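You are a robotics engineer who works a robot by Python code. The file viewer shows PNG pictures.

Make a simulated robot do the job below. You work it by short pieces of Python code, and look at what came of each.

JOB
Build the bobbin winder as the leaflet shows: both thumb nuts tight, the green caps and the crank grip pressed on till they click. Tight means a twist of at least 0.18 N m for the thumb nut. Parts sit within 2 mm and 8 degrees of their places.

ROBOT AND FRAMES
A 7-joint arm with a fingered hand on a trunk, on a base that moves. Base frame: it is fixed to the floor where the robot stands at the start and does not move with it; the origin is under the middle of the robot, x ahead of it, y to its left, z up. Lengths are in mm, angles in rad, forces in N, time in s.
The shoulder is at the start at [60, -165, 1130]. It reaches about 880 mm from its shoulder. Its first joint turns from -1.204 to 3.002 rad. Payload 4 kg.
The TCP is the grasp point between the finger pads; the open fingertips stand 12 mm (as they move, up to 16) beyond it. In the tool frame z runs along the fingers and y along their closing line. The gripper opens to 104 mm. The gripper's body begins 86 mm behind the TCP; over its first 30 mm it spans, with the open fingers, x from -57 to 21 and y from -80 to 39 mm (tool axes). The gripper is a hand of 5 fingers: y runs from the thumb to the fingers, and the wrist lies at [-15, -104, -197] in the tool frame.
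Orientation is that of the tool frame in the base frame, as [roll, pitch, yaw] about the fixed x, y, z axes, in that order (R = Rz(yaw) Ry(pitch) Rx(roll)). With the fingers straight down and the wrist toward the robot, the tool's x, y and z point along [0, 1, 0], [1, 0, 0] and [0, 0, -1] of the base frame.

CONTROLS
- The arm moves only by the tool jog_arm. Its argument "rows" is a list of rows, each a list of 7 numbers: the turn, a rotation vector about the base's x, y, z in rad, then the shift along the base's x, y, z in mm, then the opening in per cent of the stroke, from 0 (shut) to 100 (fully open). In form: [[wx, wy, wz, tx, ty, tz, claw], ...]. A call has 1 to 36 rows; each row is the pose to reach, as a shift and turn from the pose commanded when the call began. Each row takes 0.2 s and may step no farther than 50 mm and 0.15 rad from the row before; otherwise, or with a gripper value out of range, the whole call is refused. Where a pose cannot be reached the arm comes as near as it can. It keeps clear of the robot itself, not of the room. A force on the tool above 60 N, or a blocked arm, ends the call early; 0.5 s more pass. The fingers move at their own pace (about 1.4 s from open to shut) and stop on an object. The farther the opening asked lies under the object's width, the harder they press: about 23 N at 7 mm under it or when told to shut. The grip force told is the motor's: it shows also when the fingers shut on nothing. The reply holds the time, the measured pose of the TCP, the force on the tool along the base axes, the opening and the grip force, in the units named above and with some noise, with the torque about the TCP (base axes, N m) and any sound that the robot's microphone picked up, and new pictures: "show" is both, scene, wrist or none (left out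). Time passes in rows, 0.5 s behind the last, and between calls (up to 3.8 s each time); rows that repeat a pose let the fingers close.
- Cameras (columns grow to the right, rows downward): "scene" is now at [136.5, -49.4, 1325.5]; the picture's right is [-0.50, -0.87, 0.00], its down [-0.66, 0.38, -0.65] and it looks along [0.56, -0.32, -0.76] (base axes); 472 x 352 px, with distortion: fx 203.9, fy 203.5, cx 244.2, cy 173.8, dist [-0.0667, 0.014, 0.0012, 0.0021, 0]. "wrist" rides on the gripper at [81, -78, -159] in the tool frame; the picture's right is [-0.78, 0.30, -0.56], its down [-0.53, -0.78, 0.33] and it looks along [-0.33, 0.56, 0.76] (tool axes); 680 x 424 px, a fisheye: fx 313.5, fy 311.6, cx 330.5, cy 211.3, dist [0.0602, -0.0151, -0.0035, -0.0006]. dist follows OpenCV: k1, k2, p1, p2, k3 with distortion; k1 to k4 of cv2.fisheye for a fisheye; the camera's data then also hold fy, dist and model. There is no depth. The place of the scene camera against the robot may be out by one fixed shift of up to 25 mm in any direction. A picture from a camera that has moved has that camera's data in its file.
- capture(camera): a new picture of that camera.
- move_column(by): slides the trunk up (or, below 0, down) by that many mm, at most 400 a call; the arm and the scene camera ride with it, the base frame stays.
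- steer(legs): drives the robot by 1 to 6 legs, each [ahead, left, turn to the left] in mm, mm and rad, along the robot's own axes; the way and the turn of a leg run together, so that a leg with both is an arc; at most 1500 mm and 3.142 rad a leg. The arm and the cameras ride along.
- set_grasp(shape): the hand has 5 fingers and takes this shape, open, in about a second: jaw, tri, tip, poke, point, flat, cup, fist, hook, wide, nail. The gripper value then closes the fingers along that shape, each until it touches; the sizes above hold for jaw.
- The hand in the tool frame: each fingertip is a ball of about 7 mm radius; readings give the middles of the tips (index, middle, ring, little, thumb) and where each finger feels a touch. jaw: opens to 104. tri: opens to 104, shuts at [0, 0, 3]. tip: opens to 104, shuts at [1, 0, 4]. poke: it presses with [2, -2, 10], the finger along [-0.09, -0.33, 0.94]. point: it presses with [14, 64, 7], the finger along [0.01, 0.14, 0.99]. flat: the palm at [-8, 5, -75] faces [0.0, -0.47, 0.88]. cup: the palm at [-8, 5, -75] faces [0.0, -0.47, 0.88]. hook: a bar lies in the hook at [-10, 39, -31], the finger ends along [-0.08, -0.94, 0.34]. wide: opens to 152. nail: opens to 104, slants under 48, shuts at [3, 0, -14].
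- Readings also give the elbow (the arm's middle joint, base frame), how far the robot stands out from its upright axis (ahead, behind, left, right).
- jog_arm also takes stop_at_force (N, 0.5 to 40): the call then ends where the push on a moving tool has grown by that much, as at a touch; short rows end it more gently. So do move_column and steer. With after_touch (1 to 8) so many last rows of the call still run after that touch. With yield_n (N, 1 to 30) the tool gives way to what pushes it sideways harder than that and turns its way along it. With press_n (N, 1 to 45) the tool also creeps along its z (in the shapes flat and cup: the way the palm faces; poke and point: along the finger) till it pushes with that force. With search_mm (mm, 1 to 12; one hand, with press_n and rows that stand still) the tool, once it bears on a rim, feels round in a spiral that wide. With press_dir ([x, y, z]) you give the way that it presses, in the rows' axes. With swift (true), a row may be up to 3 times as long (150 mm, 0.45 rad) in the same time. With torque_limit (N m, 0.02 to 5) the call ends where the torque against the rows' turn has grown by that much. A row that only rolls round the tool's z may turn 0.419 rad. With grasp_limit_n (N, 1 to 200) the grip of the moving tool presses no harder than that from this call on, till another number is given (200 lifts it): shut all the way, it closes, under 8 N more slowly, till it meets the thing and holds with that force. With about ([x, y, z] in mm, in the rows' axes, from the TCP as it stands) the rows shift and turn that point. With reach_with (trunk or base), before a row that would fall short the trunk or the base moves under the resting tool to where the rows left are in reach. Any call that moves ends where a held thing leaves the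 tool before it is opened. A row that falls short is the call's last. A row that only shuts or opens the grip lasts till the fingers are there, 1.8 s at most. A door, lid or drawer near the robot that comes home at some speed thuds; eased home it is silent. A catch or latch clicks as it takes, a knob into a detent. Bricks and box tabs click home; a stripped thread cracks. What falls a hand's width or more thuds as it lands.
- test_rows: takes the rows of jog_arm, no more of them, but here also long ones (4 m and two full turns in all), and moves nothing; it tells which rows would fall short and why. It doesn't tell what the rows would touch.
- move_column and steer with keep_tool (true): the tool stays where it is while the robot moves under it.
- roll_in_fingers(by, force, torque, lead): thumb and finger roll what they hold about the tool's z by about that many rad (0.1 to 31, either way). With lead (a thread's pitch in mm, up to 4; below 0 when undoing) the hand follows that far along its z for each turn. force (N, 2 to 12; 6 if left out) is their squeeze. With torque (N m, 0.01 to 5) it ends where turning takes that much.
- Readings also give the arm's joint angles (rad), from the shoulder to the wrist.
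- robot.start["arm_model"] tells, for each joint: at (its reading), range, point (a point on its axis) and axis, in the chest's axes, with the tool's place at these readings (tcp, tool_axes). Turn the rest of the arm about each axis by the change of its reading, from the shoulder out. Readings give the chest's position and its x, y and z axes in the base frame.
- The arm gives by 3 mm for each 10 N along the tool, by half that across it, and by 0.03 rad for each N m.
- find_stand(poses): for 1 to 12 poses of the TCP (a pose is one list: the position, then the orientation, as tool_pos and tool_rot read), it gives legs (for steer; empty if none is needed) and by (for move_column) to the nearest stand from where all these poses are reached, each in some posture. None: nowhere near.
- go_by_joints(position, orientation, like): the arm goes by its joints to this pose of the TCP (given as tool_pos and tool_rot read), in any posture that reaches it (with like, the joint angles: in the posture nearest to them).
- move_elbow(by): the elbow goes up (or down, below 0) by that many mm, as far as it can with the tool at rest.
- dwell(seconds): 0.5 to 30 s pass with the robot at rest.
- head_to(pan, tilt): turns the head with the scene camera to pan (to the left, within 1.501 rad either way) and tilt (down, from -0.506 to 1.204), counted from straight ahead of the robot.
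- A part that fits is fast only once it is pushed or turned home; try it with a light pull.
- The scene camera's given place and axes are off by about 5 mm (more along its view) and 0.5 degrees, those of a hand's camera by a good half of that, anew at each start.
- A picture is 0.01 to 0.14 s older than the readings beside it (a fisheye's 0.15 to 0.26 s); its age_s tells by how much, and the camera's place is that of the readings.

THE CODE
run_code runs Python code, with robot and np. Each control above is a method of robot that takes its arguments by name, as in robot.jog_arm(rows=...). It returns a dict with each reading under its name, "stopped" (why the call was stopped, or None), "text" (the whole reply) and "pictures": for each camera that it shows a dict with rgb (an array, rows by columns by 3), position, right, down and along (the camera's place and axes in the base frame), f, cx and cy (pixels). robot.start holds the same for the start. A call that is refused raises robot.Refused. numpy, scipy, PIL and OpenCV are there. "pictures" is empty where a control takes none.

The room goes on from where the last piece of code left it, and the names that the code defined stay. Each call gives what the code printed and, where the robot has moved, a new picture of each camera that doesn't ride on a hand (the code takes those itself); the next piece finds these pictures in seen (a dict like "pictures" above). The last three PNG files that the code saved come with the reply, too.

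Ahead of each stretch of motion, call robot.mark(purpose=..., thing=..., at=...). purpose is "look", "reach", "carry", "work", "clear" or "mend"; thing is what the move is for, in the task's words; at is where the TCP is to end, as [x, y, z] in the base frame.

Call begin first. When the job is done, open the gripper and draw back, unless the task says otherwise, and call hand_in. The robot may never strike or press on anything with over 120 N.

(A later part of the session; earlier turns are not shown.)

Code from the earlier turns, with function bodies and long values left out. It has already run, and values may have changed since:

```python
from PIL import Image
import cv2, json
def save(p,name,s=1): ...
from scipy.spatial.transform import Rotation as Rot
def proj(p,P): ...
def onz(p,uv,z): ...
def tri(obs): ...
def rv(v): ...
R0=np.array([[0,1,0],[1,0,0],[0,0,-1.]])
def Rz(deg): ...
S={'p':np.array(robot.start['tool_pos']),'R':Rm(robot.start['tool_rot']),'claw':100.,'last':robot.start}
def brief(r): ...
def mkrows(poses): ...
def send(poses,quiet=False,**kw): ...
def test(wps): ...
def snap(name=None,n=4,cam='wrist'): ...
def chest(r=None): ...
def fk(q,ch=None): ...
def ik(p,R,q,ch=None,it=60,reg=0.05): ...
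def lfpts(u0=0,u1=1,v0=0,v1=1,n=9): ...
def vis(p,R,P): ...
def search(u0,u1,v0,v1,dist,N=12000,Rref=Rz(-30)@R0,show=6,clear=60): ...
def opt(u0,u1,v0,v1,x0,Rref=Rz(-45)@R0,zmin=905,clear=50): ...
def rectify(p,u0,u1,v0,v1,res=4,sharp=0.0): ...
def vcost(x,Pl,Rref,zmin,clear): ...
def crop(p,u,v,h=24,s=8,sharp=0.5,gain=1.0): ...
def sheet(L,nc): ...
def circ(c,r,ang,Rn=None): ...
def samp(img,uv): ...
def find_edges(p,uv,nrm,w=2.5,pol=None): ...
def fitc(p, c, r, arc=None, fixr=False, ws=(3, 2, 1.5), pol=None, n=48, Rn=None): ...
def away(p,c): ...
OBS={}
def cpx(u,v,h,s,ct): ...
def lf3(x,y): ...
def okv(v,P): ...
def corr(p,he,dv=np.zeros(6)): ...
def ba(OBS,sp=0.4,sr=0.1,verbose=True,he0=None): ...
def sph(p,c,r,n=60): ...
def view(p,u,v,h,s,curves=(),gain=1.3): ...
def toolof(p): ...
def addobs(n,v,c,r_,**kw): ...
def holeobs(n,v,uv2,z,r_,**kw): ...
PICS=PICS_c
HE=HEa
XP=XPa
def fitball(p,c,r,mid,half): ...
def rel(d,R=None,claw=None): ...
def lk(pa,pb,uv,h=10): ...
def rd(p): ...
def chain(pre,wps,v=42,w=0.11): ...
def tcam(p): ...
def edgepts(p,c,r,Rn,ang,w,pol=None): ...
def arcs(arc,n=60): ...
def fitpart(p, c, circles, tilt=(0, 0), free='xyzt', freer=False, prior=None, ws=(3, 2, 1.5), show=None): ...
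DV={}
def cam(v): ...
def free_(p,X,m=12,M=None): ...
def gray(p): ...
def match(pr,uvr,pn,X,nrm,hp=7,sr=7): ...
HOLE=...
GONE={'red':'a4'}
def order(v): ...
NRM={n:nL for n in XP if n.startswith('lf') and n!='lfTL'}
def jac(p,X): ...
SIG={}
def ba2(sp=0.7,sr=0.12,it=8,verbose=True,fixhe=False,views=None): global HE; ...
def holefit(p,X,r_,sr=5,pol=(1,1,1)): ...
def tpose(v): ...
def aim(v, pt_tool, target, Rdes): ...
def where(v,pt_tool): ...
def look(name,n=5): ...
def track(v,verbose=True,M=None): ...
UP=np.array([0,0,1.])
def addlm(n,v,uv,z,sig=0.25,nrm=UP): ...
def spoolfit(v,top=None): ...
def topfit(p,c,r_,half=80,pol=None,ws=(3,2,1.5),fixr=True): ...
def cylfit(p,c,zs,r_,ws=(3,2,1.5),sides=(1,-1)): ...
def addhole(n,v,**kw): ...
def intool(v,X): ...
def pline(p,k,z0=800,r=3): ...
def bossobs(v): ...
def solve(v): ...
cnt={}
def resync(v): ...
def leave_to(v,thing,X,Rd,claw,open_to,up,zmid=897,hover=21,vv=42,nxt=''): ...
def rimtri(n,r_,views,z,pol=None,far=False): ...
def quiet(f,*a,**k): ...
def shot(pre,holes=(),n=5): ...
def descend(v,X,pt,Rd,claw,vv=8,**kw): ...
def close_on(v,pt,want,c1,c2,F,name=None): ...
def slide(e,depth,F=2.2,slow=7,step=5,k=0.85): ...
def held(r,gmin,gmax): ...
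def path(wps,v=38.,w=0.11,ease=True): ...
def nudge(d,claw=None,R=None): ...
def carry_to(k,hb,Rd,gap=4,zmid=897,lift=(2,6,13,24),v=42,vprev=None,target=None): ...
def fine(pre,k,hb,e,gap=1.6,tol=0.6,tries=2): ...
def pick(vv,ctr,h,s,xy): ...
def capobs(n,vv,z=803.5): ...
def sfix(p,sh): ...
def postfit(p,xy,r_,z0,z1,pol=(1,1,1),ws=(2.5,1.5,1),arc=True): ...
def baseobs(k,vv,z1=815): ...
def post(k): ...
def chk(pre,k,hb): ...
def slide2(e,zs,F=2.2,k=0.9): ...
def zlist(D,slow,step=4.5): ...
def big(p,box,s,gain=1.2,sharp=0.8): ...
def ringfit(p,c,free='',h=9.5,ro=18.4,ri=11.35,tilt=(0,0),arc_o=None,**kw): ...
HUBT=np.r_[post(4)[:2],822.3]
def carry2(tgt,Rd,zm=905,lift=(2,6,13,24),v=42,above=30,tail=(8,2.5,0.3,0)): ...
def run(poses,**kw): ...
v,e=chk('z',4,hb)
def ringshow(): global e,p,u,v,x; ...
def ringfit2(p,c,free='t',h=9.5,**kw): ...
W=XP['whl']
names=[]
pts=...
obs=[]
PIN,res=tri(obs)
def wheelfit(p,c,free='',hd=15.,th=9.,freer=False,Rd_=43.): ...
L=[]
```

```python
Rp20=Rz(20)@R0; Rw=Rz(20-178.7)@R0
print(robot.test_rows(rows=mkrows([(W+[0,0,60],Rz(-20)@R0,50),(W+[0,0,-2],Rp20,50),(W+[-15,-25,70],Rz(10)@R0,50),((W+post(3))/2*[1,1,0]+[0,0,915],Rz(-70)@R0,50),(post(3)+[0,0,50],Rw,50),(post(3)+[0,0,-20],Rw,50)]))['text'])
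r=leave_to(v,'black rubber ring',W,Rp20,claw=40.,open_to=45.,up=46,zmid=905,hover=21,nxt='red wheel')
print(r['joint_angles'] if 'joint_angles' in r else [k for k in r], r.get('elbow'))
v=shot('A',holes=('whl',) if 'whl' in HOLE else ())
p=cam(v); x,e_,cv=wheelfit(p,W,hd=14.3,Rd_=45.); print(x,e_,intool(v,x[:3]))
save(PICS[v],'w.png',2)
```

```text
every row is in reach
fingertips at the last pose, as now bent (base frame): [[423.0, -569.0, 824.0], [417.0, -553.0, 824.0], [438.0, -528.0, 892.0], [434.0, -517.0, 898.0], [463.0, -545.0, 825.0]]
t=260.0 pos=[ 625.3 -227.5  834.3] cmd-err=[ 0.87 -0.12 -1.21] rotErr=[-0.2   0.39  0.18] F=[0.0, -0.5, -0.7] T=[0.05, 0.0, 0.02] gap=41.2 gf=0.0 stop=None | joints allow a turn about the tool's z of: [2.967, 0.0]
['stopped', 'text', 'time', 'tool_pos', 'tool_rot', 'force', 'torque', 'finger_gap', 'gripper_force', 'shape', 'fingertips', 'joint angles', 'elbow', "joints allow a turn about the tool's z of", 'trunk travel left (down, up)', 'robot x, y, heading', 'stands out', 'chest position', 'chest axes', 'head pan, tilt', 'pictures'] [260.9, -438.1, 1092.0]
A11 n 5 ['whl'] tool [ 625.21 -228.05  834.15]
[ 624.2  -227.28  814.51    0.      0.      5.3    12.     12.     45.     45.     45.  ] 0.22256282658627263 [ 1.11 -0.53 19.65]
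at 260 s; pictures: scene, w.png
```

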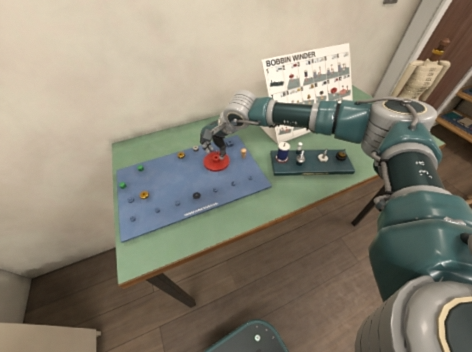

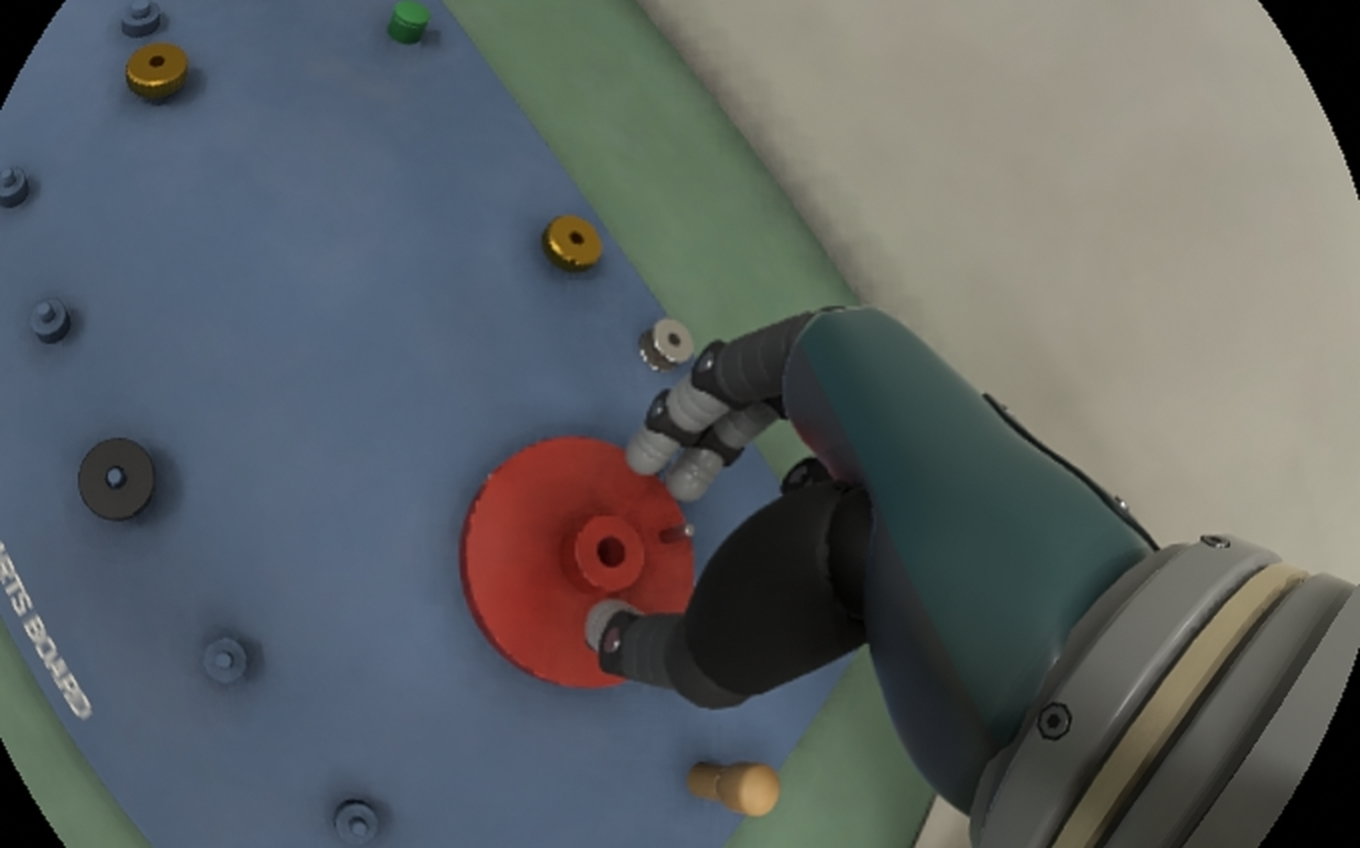

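```python
print(r['joint angles'])
def wheelfit(p,c,free='',hd=14.3,freer=False):
    a=away(p,c)
    C=[(0,5.25,[(a-180,a+180)],(1,0,0)),(0,13.1,[(a+120,a+200)],(-1,0,0)),(-hd,45.2,[(a+75,a+105)],(-1,0,1)),(-hd,44.8,[(a+130,a+215)],(-1,0,0))]
    return fitpart(p,c,C,free=free,freer=freer)
r=descend(v,x[:3],[0.2,1.2,-2.0],Rp20,35.,vv=8)
v=shot('A',holes=('whl',))
p=cam(v); x,e_,cv=wheelfit(p,W); print(x,e_,intool(v,x[:3]),intool(v,PIN),r['fingertips'])
u=proj(p,W)[0]; Image.fromarray(view(p,u[0],u[1],90,5,cv,gain=1.5)).save('c.png')
```

```text
[1.391, 0.988, -1.595, 1.587, -1.895, 0.787, -2.78]
t=261.3 pos=[ 623.2 -226.1  814.5] cmd-err=[0.85 1.11 0.64] rotErr=[-0.22  0.12 -0.07] F=[-0.2, 0.5, 0.9] T=[-0.03, -0.02, 0.01] gap=37.0 gf=0.0 stop=None | joints allow a turn about the tool's z of: [2.967, 0.0]
A12 n 4 ['whl'] tool [ 624.08 -227.36  813.99]
[ 623.86 -227.25  814.51    0.      0.      5.25   13.1    45.2    44.8 ] 0.22714098329385318 [ 0.18 -0.16 -0.52] [-25.13  22.45  -1.28] [[8.4, 25.3, 4.1], [-8.8, 24.6, 4.5], [-24.9, -7.0, -56.3], [-35.6, -7.3, -61.7], [0.4, -25.8, 2.7]]
at 261 s; pictures: scene, c.png
```

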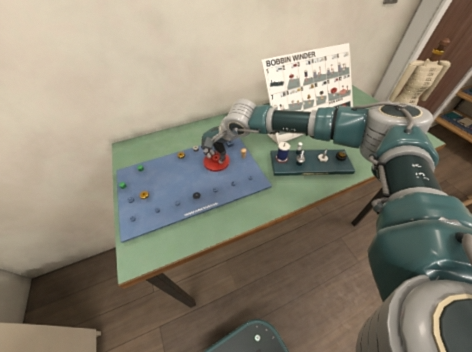

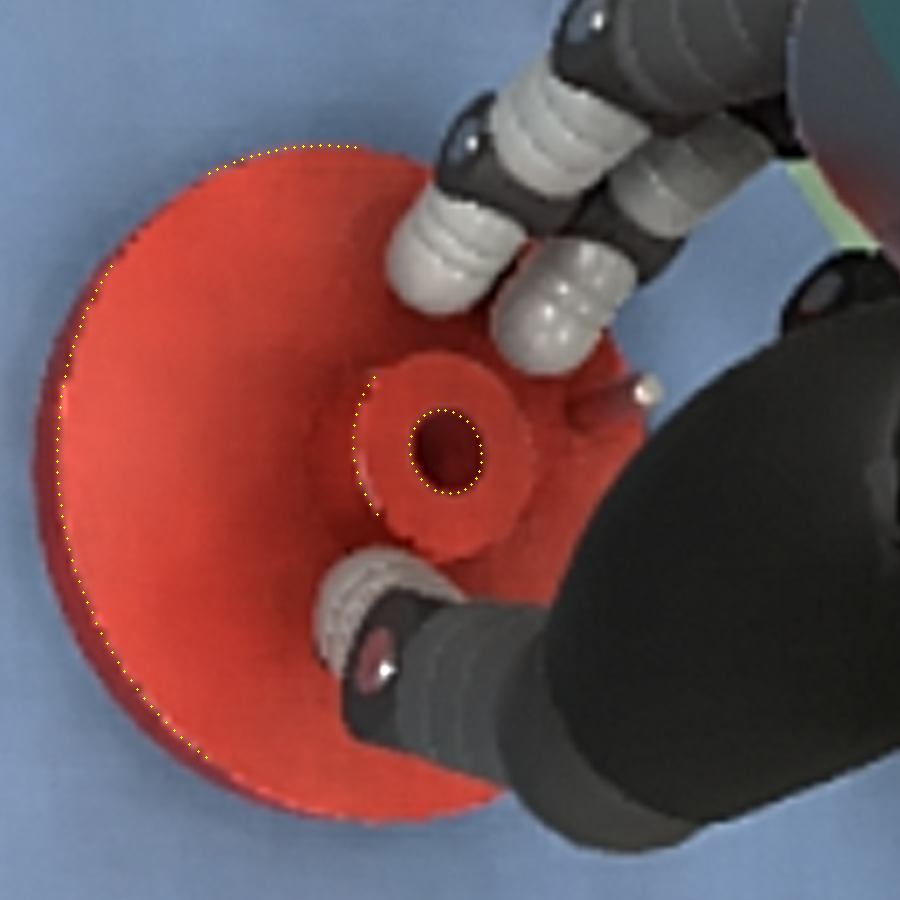

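```python
r=close_on(v,intool(v,x[:3]),np.array([0.2,1.3,-2.0]),30,10,12); print(r.get('touch'))
v=shot('A',holes=('whl',))
p=cam(v); x,e_,cv=wheelfit(p,W,free='t'); print(x,np.degrees(x[3:5]),e_,intool(v,x[:3]),intool(v,PIN))
u=proj(p,W)[0]; Image.fromarray(view(p,u[0],u[1],90,5,cv+[(proj(p,PIN),'cyan')],gain=1.5)).save('c.png')
```

```text
t=263.6 pos=[ 622.1 -226.7  811.3] cmd-err=[ 1.11  1.02 -1.08] rotErr=[-0.22  0.12 -0.07] F=[0.4, -0.3, -0.6] T=[-0.01, -0.02, 0.02] gap=22.3 gf=11.2 stop=None | mean force: [-0.16, -0.22, 0.01] | touch: [[6.4, 11.6, 3.6], [-6.7, 13.3, 4.0], -, -, [0.3, -10.3, 2.6]] | joints allow a turn about the tool's z of: [2.967, 0.0]
[[8.5, 16.9, 3.2], [-9.1, 17.9, 3.7], [-25.3, -7.1, -62.0], [-36.2, -8.7, -67.8], [-0.6, -15.8, 1.5]]
[[6.4, 11.6, 3.6], [-6.7, 13.3, 4.0], None, None, [0.3, -10.3, 2.6]]
A13 n 5 ['whl'] tool [ 622.48 -227.51  811.6 ]
[ 625.07 -226.62  814.51   -0.01   -0.02    5.25   13.1    45.2    44.8 ] [-0.64 -1.01] 0.19990985625857569 [-0.04  2.76 -2.88] [-25.52  24.04  -3.66]
at 264 s; pictures: scene, c.png
```

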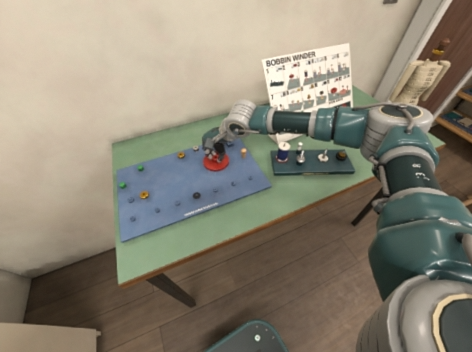

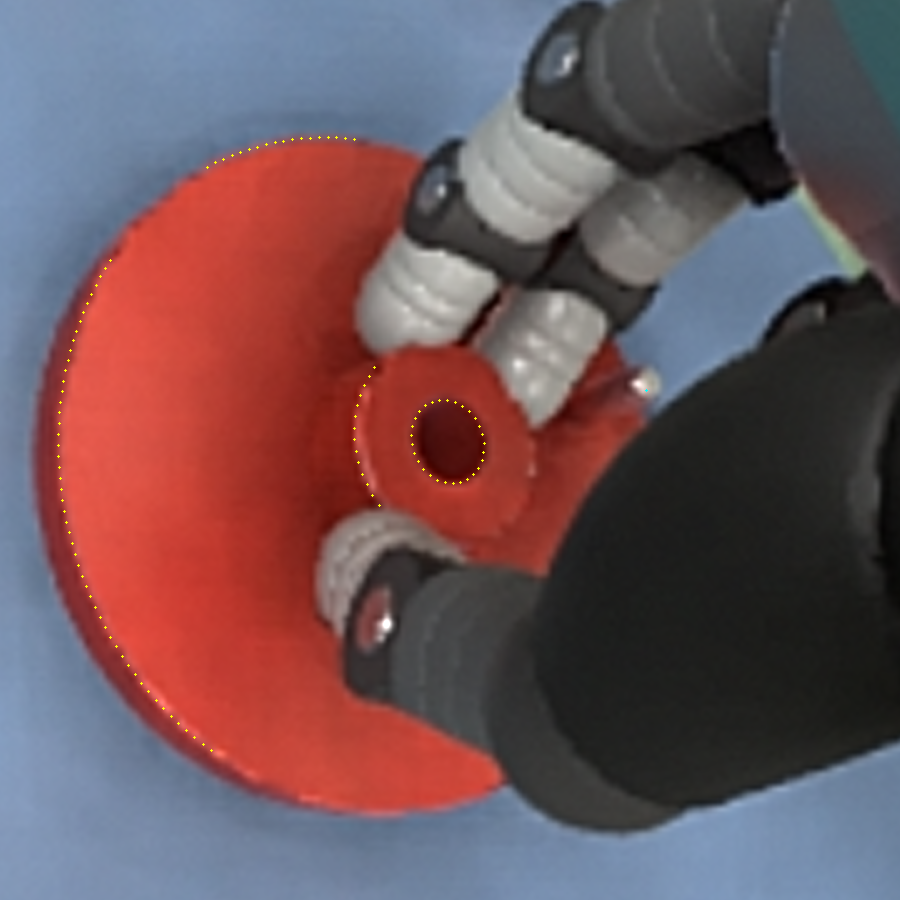

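```python
from scipy.interpolate import PchipInterpolator
GONE['whl']='A13'
hbw=intool(v,x[:3])+[0,0,24.0]; PINT=intool(v,PIN); HUBW=intool(v,x[:3])
def yawof(R): return np.degrees(np.arctan2(R[1,1],R[0,1]))
def flow(P,y0,y1,N,c0=None,c1=None,ya=(0.08,0.92),ca=(0.1,0.7),acc=0.18):
    P=np.array(P,float); s=np.r_[0,np.cumsum(np.linalg.norm(np.diff(P,axis=0),axis=1))]; f=PchipInterpolator(s,P,axis=0)
    def prof(t,a):
        t=np.clip(t,0,1); vm=1/(1-a)
        return np.where(t<a,vm*t*t/(2*a),np.where(t>1-a,1-vm*(1-t)**2/(2*a),vm*(t-a/2)))
    t=np.arange(1,N+1)/N; q=f(prof(t,acc)*s[-1]); yy=y0+(y1-y0)*prof((t-ya[0])/(ya[1]-ya[0]),0.1)
    c0=S['claw'] if c0 is None else c0; c1=c0 if c1 is None else c1; cc=c0+(c1-c0)*np.clip((t-ca[0])/(ca[1]-ca[0]),0,1)
    return [(q[i],Rz(yy[i])@R0,float(cc[i])) for i in range(N)]
def steps(poses):
    P=np.array([S['p']]+[p_[0] for p_ in poses]); Rs=[S['R']]+[p_[1] for p_ in poses]
    return np.linalg.norm(np.diff(P,axis=0),axis=1).max(), max(np.linalg.norm(Rot.from_matrix(Rs[i+1]@Rs[i].T).as_rotvec()) for i in range(len(poses)))
t_,R_=tpose(v); print(yawof(R_),yawof(S['R']),hbw, np.degrees(np.arctan2((PINT-HUBW)[0],(PINT-HUBW)[1])))
resync(v)
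yw=152.5-360+49.6; Rw=Rz(yw)@R0
tgt=post(3)+[0,0,6]-Rw@hbw; P0=S['p'].copy(); dn=(tgt-P0)*[1,1,0]; Lh=np.linalg.norm(dn); dn/=Lh
def Z(p_,z): return np.r_[p_[:2],z]
poses=flow([P0,P0+[0,0,22],Z(P0+dn*30,872),Z(P0+dn*110,910),Z(tgt-dn*90,912),Z(tgt-dn*25,902),tgt+[0,0,9],tgt],yawof(S['R']),yw,33,ya=(0.1,0.93),acc=0.25)
poses.append(poses[-1]); print(steps(poses)); print(np.round([np.r_[p_[0],yawof(p_[1])] for p_ in poses],1))
print(robot.test_rows(rows=mkrows(poses))['text'])
```

```text
19.626513896962514 19.73765160404247 [-0.04  2.76 21.12] -50.1254935539209
(np.float64(18.631755598653086), np.float64(0.12569154099588167))
[[ 622.5 -227.5  812.7   19.6]
 [ 622.5 -227.5  816.1   19.6]
 [ 622.5 -227.5  821.6   19.6]
 [ 622.5 -227.5  829.    19. ]
 [ 622.2 -227.9  837.7   15.8]
 [ 620.  -232.1  848.    10. ]
 [ 615.2 -240.8  859.4    2.8]
 [ 609.  -252.2  870.5   -4.4]
 [ 602.6 -264.   880.7  -11.6]
 [ 595.3 -277.3  890.9  -18.8]
 [ 587.5 -291.6  899.8  -26. ]
 [ 579.4 -306.5  906.5  -33.2]
 [ 571.3 -321.3  909.8  -40.4]
 [ 563.3 -336.   910.3  -47.6]
 [ 555.1 -351.   910.7  -54.8]
 [ 546.8 -366.3  911.   -62. ]
 [ 538.3 -381.8  911.3  -69.2]
 [ 529.8 -397.4  911.5  -76.4]
 [ 521.2 -413.1  911.7  -83.6]
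 [ 512.7 -428.8  911.8  -90.8]
 [ 504.1 -444.5  911.9  -98. ]
 [ 495.6 -460.1  912.  -105.2]
 [ 487.2 -475.5  912.  -112.4]
 [ 478.7 -491.1  910.9 -119.6]
 [ 470.2 -506.7  908.4 -126.8]
 [ 462.7 -520.5  905.2 -134. ]
 [ 456.5 -531.7  901.7 -141.2]
 [ 450.6 -542.6  896.8 -148.4]
 [ 446.4 -550.3  890.8 -154.1]
 [ 445.  -552.9  885.3 -157.3]
 [ 445.  -552.9  880.5 -157.9]
 [ 445.  -552.9  877.1 -157.9]
 [ 445.  -552.9  875.9 -157.9]
 [ 445.  -552.9  875.9 -157.9]]
every row is in reach
fingertips at the last pose, as now bent (base frame): [[432.0, -567.0, 872.0], [424.0, -551.0, 872.0], [441.0, -527.0, 938.0], [438.0, -516.0, 944.0], [459.0, -547.0, 874.0]]
at 264 s; pictures: scene
```

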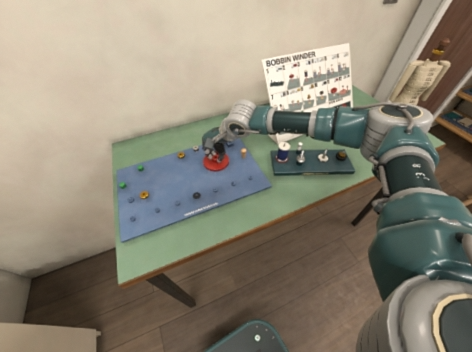

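```python
robot.mark(purpose='carry',thing='red wheel',at=[445.0,-553.0,828.0])
r=run(poses); print(r['joint angles'],r['elbow'],r.get('touch'))
v,e=chk('B',3,hbw)
p=cam(v); c0=where(v,HUBW); x,e_,cv=wheelfit(p,c0,free='t'); print(x,np.degrees(x[3:5]),e_,intool(v,x[:3]))
Image.fromarray(big(PICS[v],(0,0,680,424),2,1.3)).save('w.png')
```

```text
t=270.5 pos=[ 443.1 -552.1  875.9] cmd-err=[-1.89  0.83  0.02] rotErr=[0.12 0.01 0.29] F=[0.7, 0.1, -2.1] T=[0.01, -0.05, 0.01] gap=19.8 gf=12.0 stop=None | touch: [[6.2, 12.6, 4.5], [-7.6, 13.1, 3.4], -, -, [-1.5, -10.5, 3.1]] | joints allow a turn about the tool's z of: [3.491, -2.443]
[1.548, 1.152, -1.721, 1.133, -1.777, 2.0, -0.45] [218.0, -468.6, 1126.8] [[6.2, 12.6, 4.5], [-7.6, 13.1, 3.4], None, None, [-1.5, -10.5, 3.1]]
B11 part-post [-2.13 -0.41  9.58] n 4
[ 440.11 -554.29  882.2     0.01   -0.      5.25   13.1    45.2    44.8 ] [ 0.66 -0.08] 0.21595097880621233 [-0.17  2.79 -2.88]
at 271 s; pictures: scene, w.png
```

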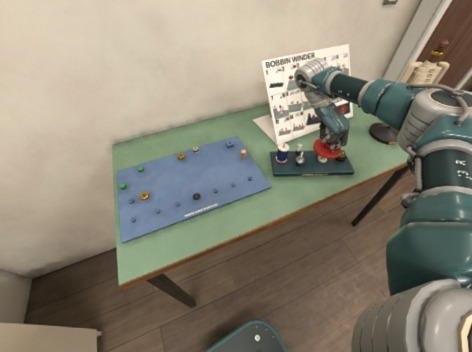

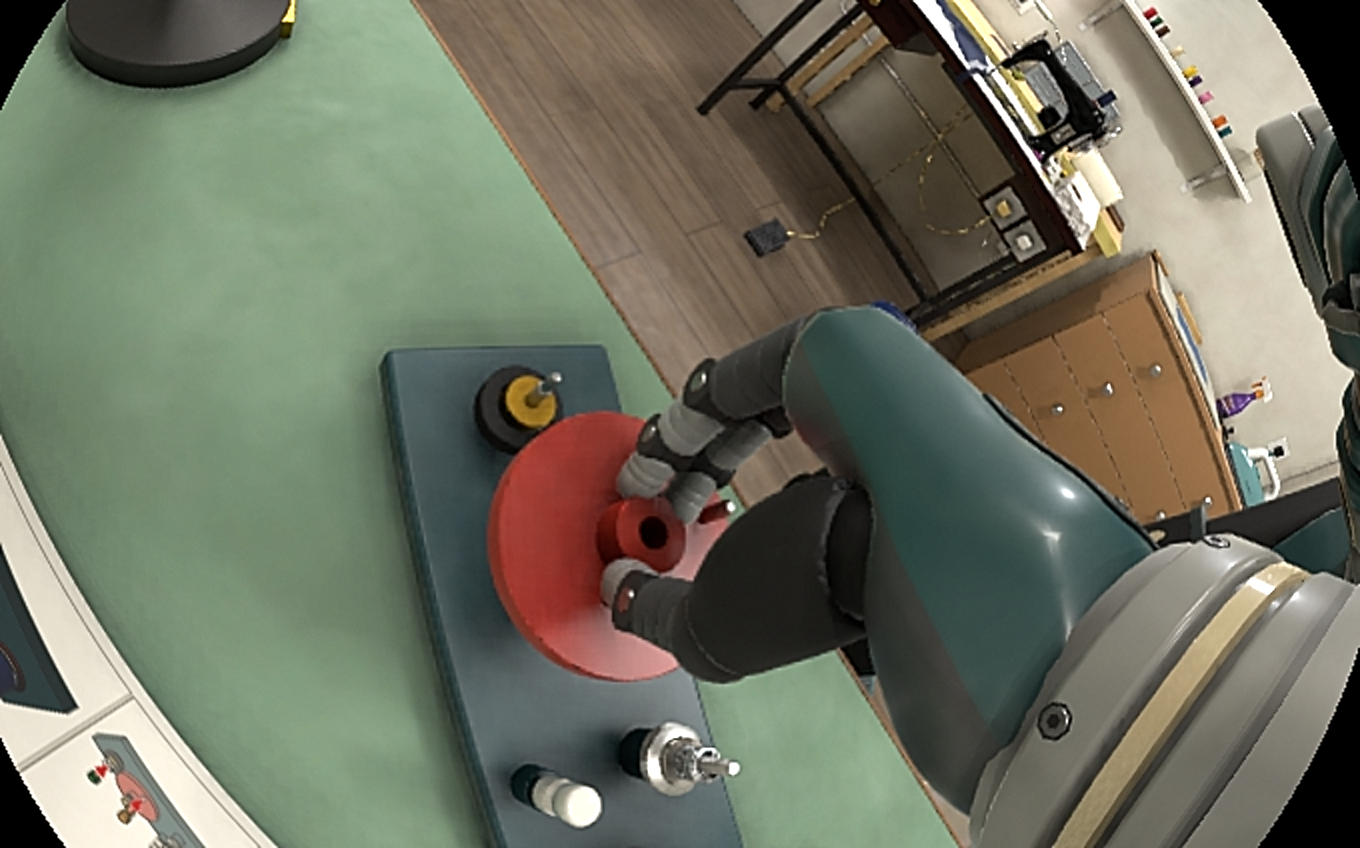

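```python
print([n for n in OBS if v in OBS[n]],DV[v])
p=cam(v); L=[]
GT=np.array([508.9,-496.6,846.5])
items=[('p4top',np.r_[post(4)],2),('hub',HUBT,11),('p2top',XP['p2top'],3),('guideS',XP['guideS'],6.5),('plfr',XP['plfr'],0.1),('dum1',XP['dum1'],0.1)]
for n,X,rr in items:
    u=proj(p,X)[0].round(); print(n,X,u,len(OBS.get(n,{})))
    L.append(view(p,u[0],u[1],20,11,[(proj(p,X),'red'),(proj(p,circ(X,rr,np.linspace(0,6.28,24))),'yellow')],gain=1.3))
Image.fromarray(sheet(L,3)).save('c.png')
```

```text
['sock', 'lf8', 'lf13', 'lf36'] [-0.11 -0.14  3.76  0.   -0.    0.01]
p4top [ 411.75 -610.16  845.84] [277. 193.] 2
hub [ 411.74 -610.21  822.3 ] [264. 204.] 0
p2top [ 467.7  -467.1   859.56] [361. 388.] 4
guideS [ 509.42 -495.98  844.5 ] [287. 406.] 17
plfr [ 445.84 -673.4   788.69] [177. 179.] 3
dum1 [ 376.78 -861.56  788.95] [147.  19.] 14
at 271 s; pictures: c.png
```

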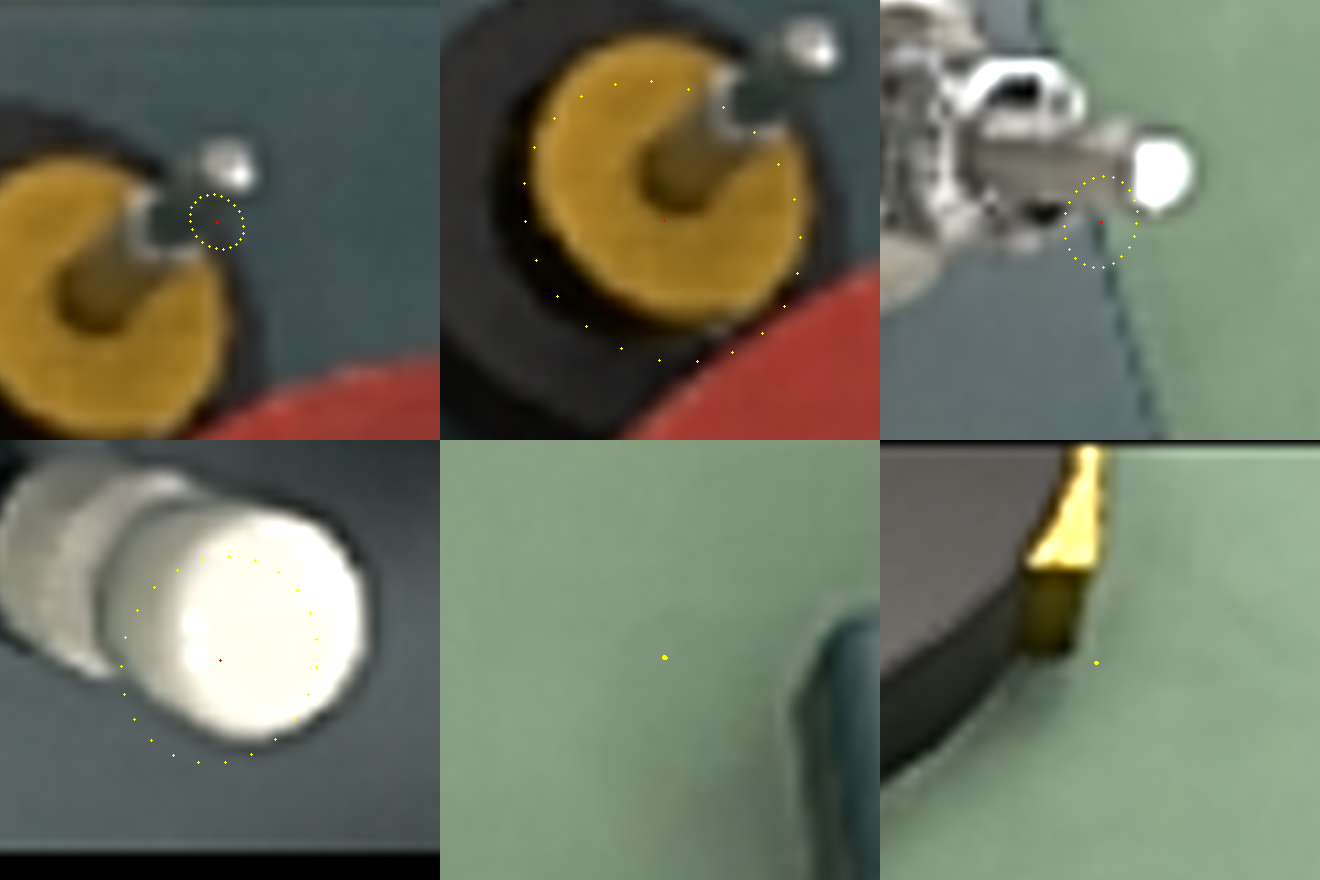

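```python
for n in ['sock','lf8','lf13','lf36']: print(n,OBS[n][v]-proj(corr(PICS[v],HE,np.zeros(6)),XP[n])[0])
OBS['sock'].pop(v,None)
DV[v]=np.zeros(6); p=cam(v)
def cfit(p,uv,z,r_,pol,arc=None):
    c=onz(p,np.array(uv,float),z)[0]; c,rr,e=fitc(p,c,r_,arc=arc,ws=(2,1.5,1),pol=pol); return c,rr,e
c,rr,e=cfit(p,(265,200),822.3,11,(-1,-1,1)); print('hub',c,rr,e,c-HUBT)
OBS['hub4']={v:proj(p,c)[0]}; XP['hub4']=HUBT.copy(); SIG['hub4']=0.25; NRM['hub4']=UP
for n in ('z15','x15'):
    q=cam(n); c,rr,e=fitc(q,HUBT,11,arc=[(away(q,HUBT)+180,135)],ws=(2,1.5,1),pol=(-1,-1,1)); print(n,c-HUBT,rr,e); OBS['hub4'][n]=proj(q,c)[0]
c,rr,e=cfit(p,(366.6,383.7),859.6,2.4,(-1,-1,-1)); print('p2',c,rr,e,c-XP['p2top']); OBS['p2top'][v]=proj(p,c)[0]
c=onz(p,np.array([277.7,188.2]),846)[0]; print('p4',c-XP['p4top']); OBS['p4top'][v]=np.array([277.7,188.2])
c,rr,e=cfit(p,(291.3,402.5),846.5,6,(-1,-1,-1)); print('guide',c,rr,e,c-GT)
quiet(ba2,verbose=False,it=4,fixhe=True); print(DV[v],tpose(v)[0],where(v,hbw)-post(3))
p=cam(v)
for n in OBS:
    if v in OBS[n]: print(n,XP[n],OBS[n][v]-proj(p,XP[n])[0])
c,rr,e=cfit(p,(291.3,402.5),846.5,6,(-1,-1,-1)); print('guide',c,rr,e,c-GT)
```

```text
sock [-4.62  3.19]
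lf8 [ 1.03 -2.52]
lf13 [ 0.69 -2.18]
lf36 [ 0.67 -2.18]
hub [ 411.04 -610.71  822.3 ] 10.78084500119365 0.1553777004678334 [-0.71 -0.5   0.  ]
z15 [0.15 0.28 0.  ] 10.970805398999842 0.16253690703713983
x15 [-0.51  0.48  0.  ] 11.434481032413204 0.22557263233000235
p2 [ 465.71 -467.42  859.6 ] 2.0993161053668685 0.12814531793479883 [-1.99 -0.33  0.04]
p4 [-0.61 -0.97  0.16]
guide [ 508.51 -498.18  846.5 ] 6.6872961682178 0.1536203868687986 [-0.39 -1.58  0.  ]
[ 1.01  0.45  0.64  0.   -0.   -0.  ] [ 444.57 -551.55  876.1 ] [-0.36  1.45  6.23]
p2top [ 467.36 -466.99  860.3 ] [ 0.35 -0.23]
p4top [ 411.39 -610.39  845.59] [-0.08 -0.04]
lf8 [ 615.23 -603.97  828.58] [ 0.35 -0.12]
lf13 [ 607.64 -624.42  817.77] [-0.19 -0.02]
lf36 [ 603.38 -606.88  807.78] [-0.05  0.01]
hub4 [ 411.58 -610.11  821.89] [-0.08  0.12]
guide [ 509.69 -497.24  846.5 ] 6.7093519446085335 0.1468256651112214 [ 0.79 -0.64  0.  ]
at 271 s; pictures: none, as the robot has not moved
```

```python
e=where(v,hbw)-post(3); D=e[2]+post(3)[2]-832.5; print(D)
zs=[-1.5,-3.5,-5.2,-6.8,-8.5,-11,-15,-19,-D+0.8,-D]
r=send([rel([-e[0],-0.9*e[1],z]) for z in zs],stop_at_force=2.5); print(r.get('touch'))
def chkB(pre='B'):
    global v,p
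    cnt[pre]+=1; v=pre+str(cnt[pre]); look(v); track(v,verbose=False); OBS['sock'].pop(v,None); DV[v]=DV['B11']*0+np.r_[DV['B11'][:3]*0.5,0,0,0]
    for it in range(2):
        p=cam(v); c,rr,e=fitc(p,XP['hub4'],10.9,arc=[(away(p,HUBT),100)],fixr=True,ws=(3,2,1.5,1),pol=(-1,-1,1))
        if e<0.3: OBS['hub4'][v]=proj(p,c)[0]
        c,rr,e2=fitc(p,XP['p2top'],2.1,fixr=True,ws=(3,2,1.5,1),pol=(-1,-1,-1))
        if e2<0.3: OBS['p2top'][v]=proj(p,c)[0]
        quiet(ba2,verbose=False,it=2,fixhe=True)
    p=cam(v); print(v,e,e2,[(n,np.round(OBS[n][v]-proj(p,XP[n])[0],1)) for n in OBS if v in OBS[n]],tpose(v)[0])
    c0=where(v,HUBW); x,e_,cv=wheelfit(p,c0,free='t'); print(x[:3]-post(3),np.degrees(x[3:5]),e_,intool(v,x[:3]))
    u=proj(p,c0)[0]
    tipc=[(proj(p,circ(post(3),2.5,np.linspace(0,6.28,16))),'cyan')]
    Image.fromarray(np.hstack([view(p,u[0],u[1],25,14,[],gain=2.2),view(p,u[0],u[1],25,14,cv+tipc,gain=2.2)])).save('c.png')
    return x
x=chkB()
```

```text
22.480825672812102
t=272.8 pos=[ 445.5 -554.6  853.1] cmd-err=[ 0.15 -0.36 -0.3 ] rotErr=[0.09 0.07 0.18] F=[-0.3, -0.2, -1.6] T=[0.02, -0.02, 0.02] gap=19.8 gf=12.6 stop=None | touch: [[5.8, 13.5, 3.8], [-7.5, 14.5, 4.3], -, -, [-1.5, -10.3, 3.5]] | joints allow a turn about the tool's z of: [3.491, -2.443]
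[[5.8, 13.5, 3.8], [-7.5, 14.5, 4.3], None, None, [-1.5, -10.3, 3.5]]
B12 0.170839174109147 0.10179432275629186 [('p2top', array([ 0.2, -0.1])), ('lf13', array([-0., -0.])), ('lf36', array([ 0., -0.])), ('hub4', array([-0.1,  0.1]))] [ 445.54 -553.18  853.87]
[ 0.62 -0.14  8.09] [ 0.48 -0.43] 0.2044962032090194 [-0.13  2.77 -2.88]
at 273 s; pictures: scene, c.png
```

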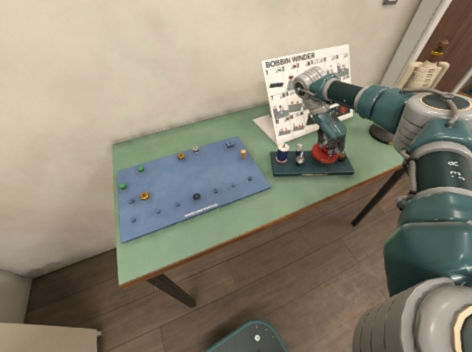

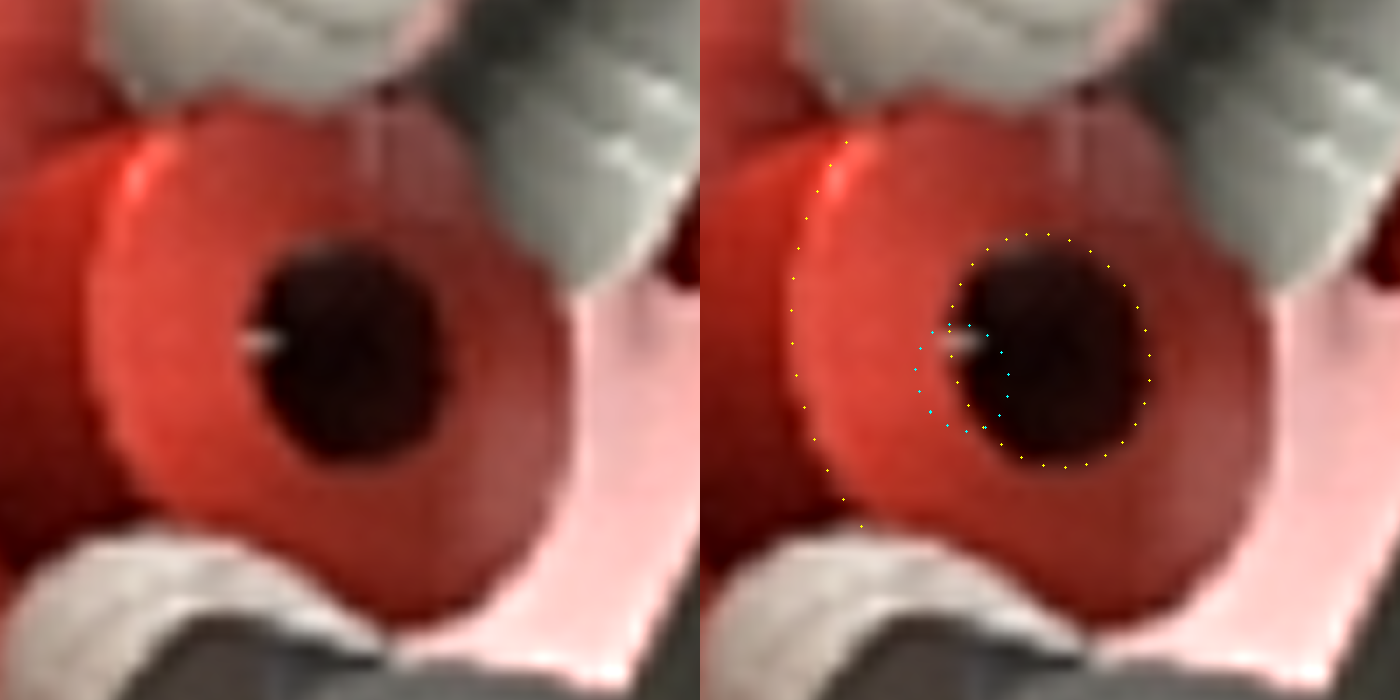

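```python
zs=[-0.7,-1.6,-2.6,-3.6,-4.8,-6.5,-9,-13,-17.5,-21.5,-24,-25.3,-26.4,-27.4,-28.2]
r=slide2(np.array([0.6,-0.14]),zs,F=2.5,k=0.9); print(r.get('touch'))
x=chkB()
```

```text
t=275.9 pos=[ 444.4 -554.   829.6] cmd-err=[0. 0. 0.] rotErr=[0. 0. 0.] F=[1.1, -1.1, -2.0] T=[0.03, -0.01, -0.01] gap=18.9 gf=12.7 stop=stopped in row 13: the force on the tool changed by as much as was asked; the commanded pose now lies on the row's line, as far along as the tool got | touch: [[7.3, 12.2, 2.7], [-6.6, 12.8, 4.5], -, -, [-0.9, -10.3, 2.7]] | joints allow a turn about the tool's z of: [3.491, -2.443] | stopped in row 13: the force on the tool changed by as much as was asked; the commanded pose now lies on the row's line, as far along as the tool got
[[9.4, 16.2, 2.5], [-7.7, 18.1, 5.0], [-25.0, -4.5, -64.8], [-36.4, -6.3, -71.0], [-0.3, -14.8, 2.7]]
[[7.3, 12.2, 2.7], [-6.6, 12.8, 4.5], None, None, [-0.9, -10.3, 2.7]]
B13 0.11603854846965231 0.09977816346287802 [('p2top', array([ 0.4, -0.3])), ('lf36', array([-0.1, -0. ])), ('hub4', array([-0. ,  0.1]))] [ 444.92 -553.14  829.09]
[  0.22   0.11 -16.7 ] [ 0.8 -1. ] 0.30606969300721215 [-0.23  2.49 -2.88]
at 276 s; pictures: scene, c.png
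```

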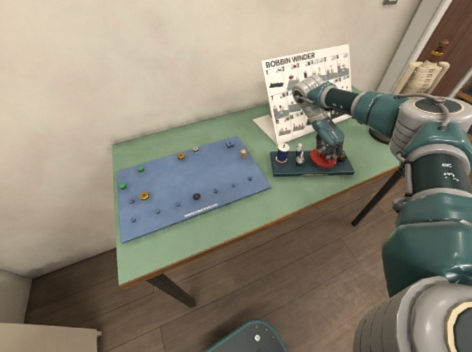

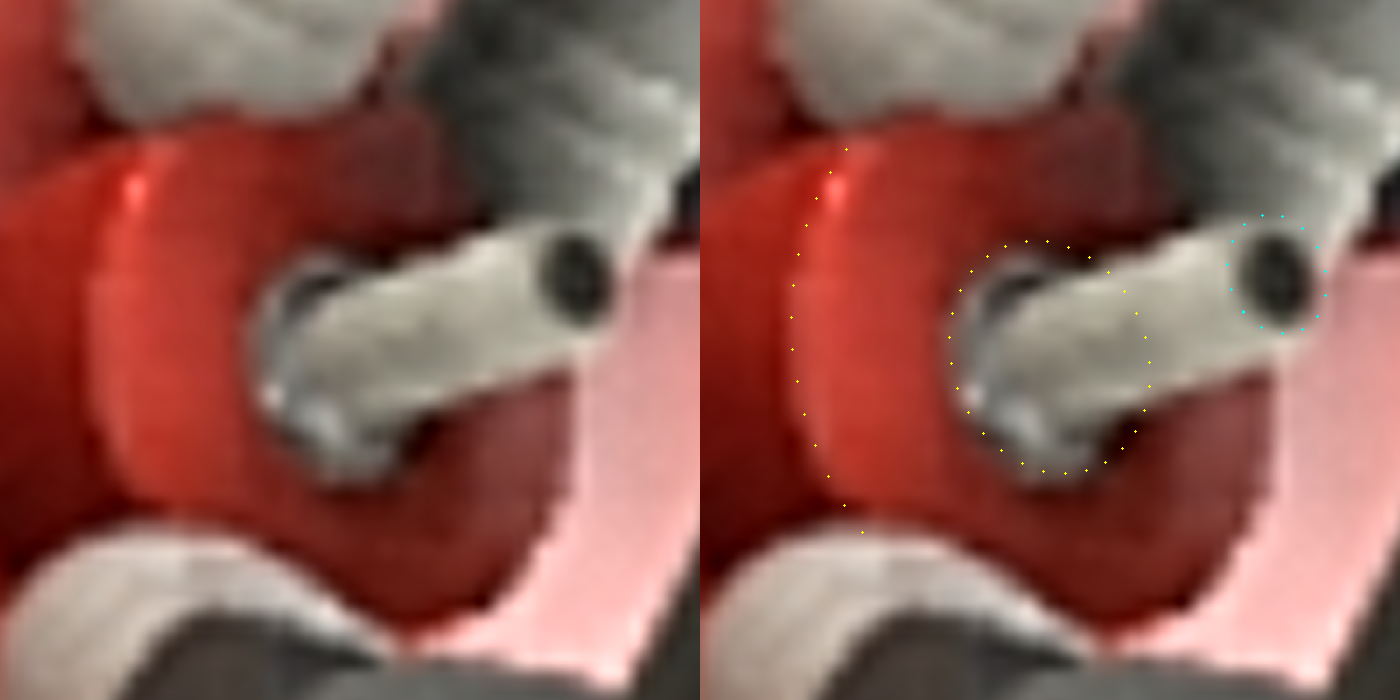

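```python
c0=x[:3]; Pp=where(v,PINT); u=proj(p,Pp)[0].round(); print(u,Pp)
A_=view(p,u[0],u[1],20,14,[(proj(p,Pp),'cyan')],gain=1.5)
# rectify the leaflet's top-view panel from stored pictures
lf=np.array([XP[n] for n in XP if n.startswith('lf') and n[2:].isdigit()]); cm=lf.mean(0); _,_,Vt=np.linalg.svd(lf-cm); nl=Vt[2]*np.sign(-Vt[2][0])
ex=np.cross([0,0,1.],nl); ex/=np.linalg.norm(ex); ey=np.cross(nl,ex); print(nl,ex,ey,(np.array([XP['lfBL'],XP['lfBR']])-cm)@np.c_[ex,ey])
def rect(n,x0,x1,y0,y1,s=6):
    q=cam(n) if 'tv' in PICS[n] else PICS[n]; gx,gy=np.meshgrid(np.arange(x0,x1,1/s),np.arange(y1,y0,-1/s)); X=cm+gx[...,None]*ex+gy[...,None]*ey
    uv=proj(q,X.reshape(-1,3)).reshape(gx.shape+(2,)).astype(np.float32); src=q['avg']; src=src+0.8*(src-cv2.GaussianBlur(src,(0,0),1.0))
    return np.clip(cv2.remap(src,uv[...,0],uv[...,1],cv2.INTER_CUBIC)*1.3,0,255).astype(np.uint8)
Image.fromarray(A_).save('c.png')
Image.fromarray(np.vstack([rect(n,-70,230,-140,-55,5) for n in ('LB','B11')])).save('w.png')
```

```text
[366. 256.] [ 412.98 -538.7   832.82]
[-0.87  0.03  0.5 ] [-0.03 -1.    0.  ] [ 0.5  -0.02  0.87] [[-209.71 -152.6 ]
 [ 211.34 -154.85]]
at 276 s; pictures: c.png, w.png
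```

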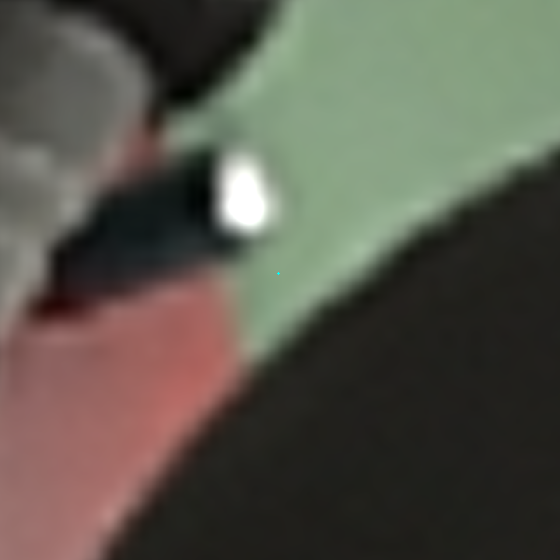

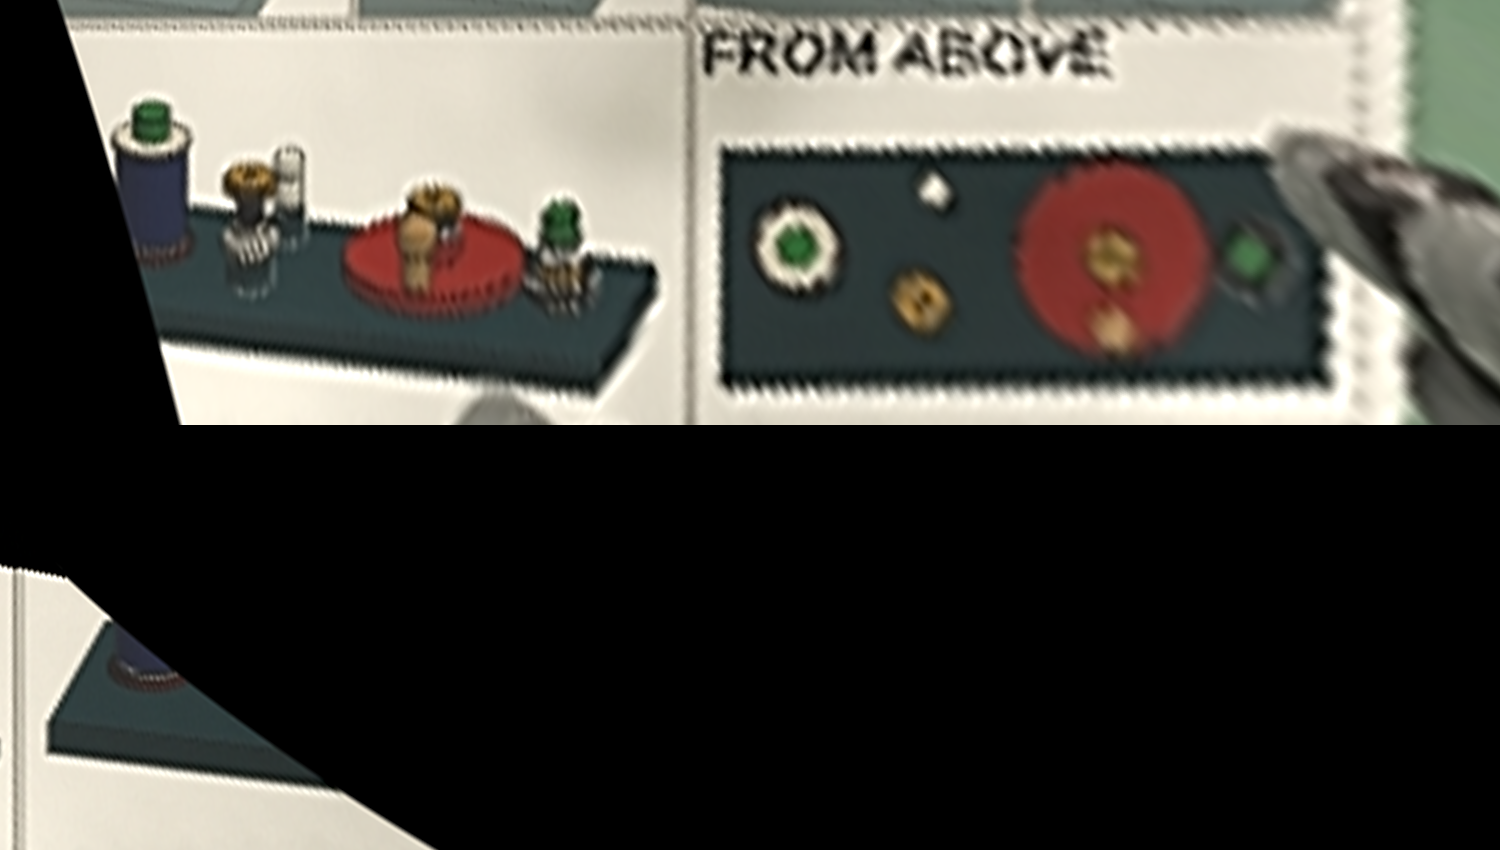

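```python
for n,uv in (('B13',(363.4,250.0)),('B11',(365.3,253.3))):
    q=cam(n); ctr=where(n,HUBW)
    for dz in (0.9,):
        Pn=onz(q,np.array(uv),ctr[2]+dz)[0]; d=Pn-(np.r_[post(3)[:2],0] if n=='B13' else ctr); print(n,Pn,np.hypot(*d[:2]),np.degrees(np.arctan2(d[1],d[0])))
print(yawof(tpose(v)[1]),yawof(S['R']))
```

```text
B13 [ 411.78 -542.71  832.87] 32.543069517929155 159.71249003614486
B11 [ 412.06 -538.44  879.66] 33.15165019027978 154.96385428973477
-157.6387744904187 -157.6091556512885
at 276 s; pictures: none, as the robot has not moved
```

```python
ctr=intool(v,x[:3]); P0=S['p'].copy(); R_=S['R'].copy(); ax=P0+R_@ctr
poses=[]
for a_,z in ((-2.5,-0.2),(-5.5,-0.5),(-7.2,-1.0),(-7.4,-1.7),(-7.4,-2.4),(-7.4,-3.0)):
    Rn=Rz(a_)@R_; poses.append((ax-Rn@ctr+[0,0,z],Rn,S['claw']))
r=send(poses,stop_at_force=4.0); print(r.get('touch'))
x=chkB()
Pp=np.r_[post(3)[:2]+33*np.array([np.cos(np.radians(152)),np.sin(np.radians(152))]),x[2]+0.9]; u=proj(p,Pp)[0].round(); print(u)
Image.fromarray(view(p,u[0],u[1],20,14,[(proj(p,Pp),'cyan')],gain=1.5)).save('w.png')
```

```text
t=277.6 pos=[ 444.5 -554.5  828.8] cmd-err=[0. 0. 0.] rotErr=[0. 0. 0.] F=[1.9, -0.1, -0.6] T=[0.02, 0.02, 0.0] gap=19.0 gf=12.0 stop=stopped in row 6: the force on the tool changed by as much as was asked; the commanded pose now lies on the row's line, as far along as the tool got | touch: [[6.9, 10.5, 2.9], [-7.4, 12.8, 4.1], -, -, [-1.4, -9.9, 2.7]] | joints allow a turn about the tool's z of: [3.316, -2.618] | stopped in row 6: the force on the tool changed by as much as was asked; the commanded pose now lies on the row's line, as far along as the tool got
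[[6.9, 10.5, 2.9], [-7.4, 12.8, 4.1], None, None, [-1.4, -9.9, 2.7]]
B14 0.14512134417897335 0.08671537540241342 [('p2top', array([ 0.1, -0.2])), ('hub4', array([-0., -0.]))] [ 444.73 -553.94  828.58]
[  0.06  -0.27 -17.21] [2.   0.47] 0.27068687140897774 [-0.28  2.39 -2.88]
[364. 251.]
at 278 s; pictures: scene, c.png, w.png
```

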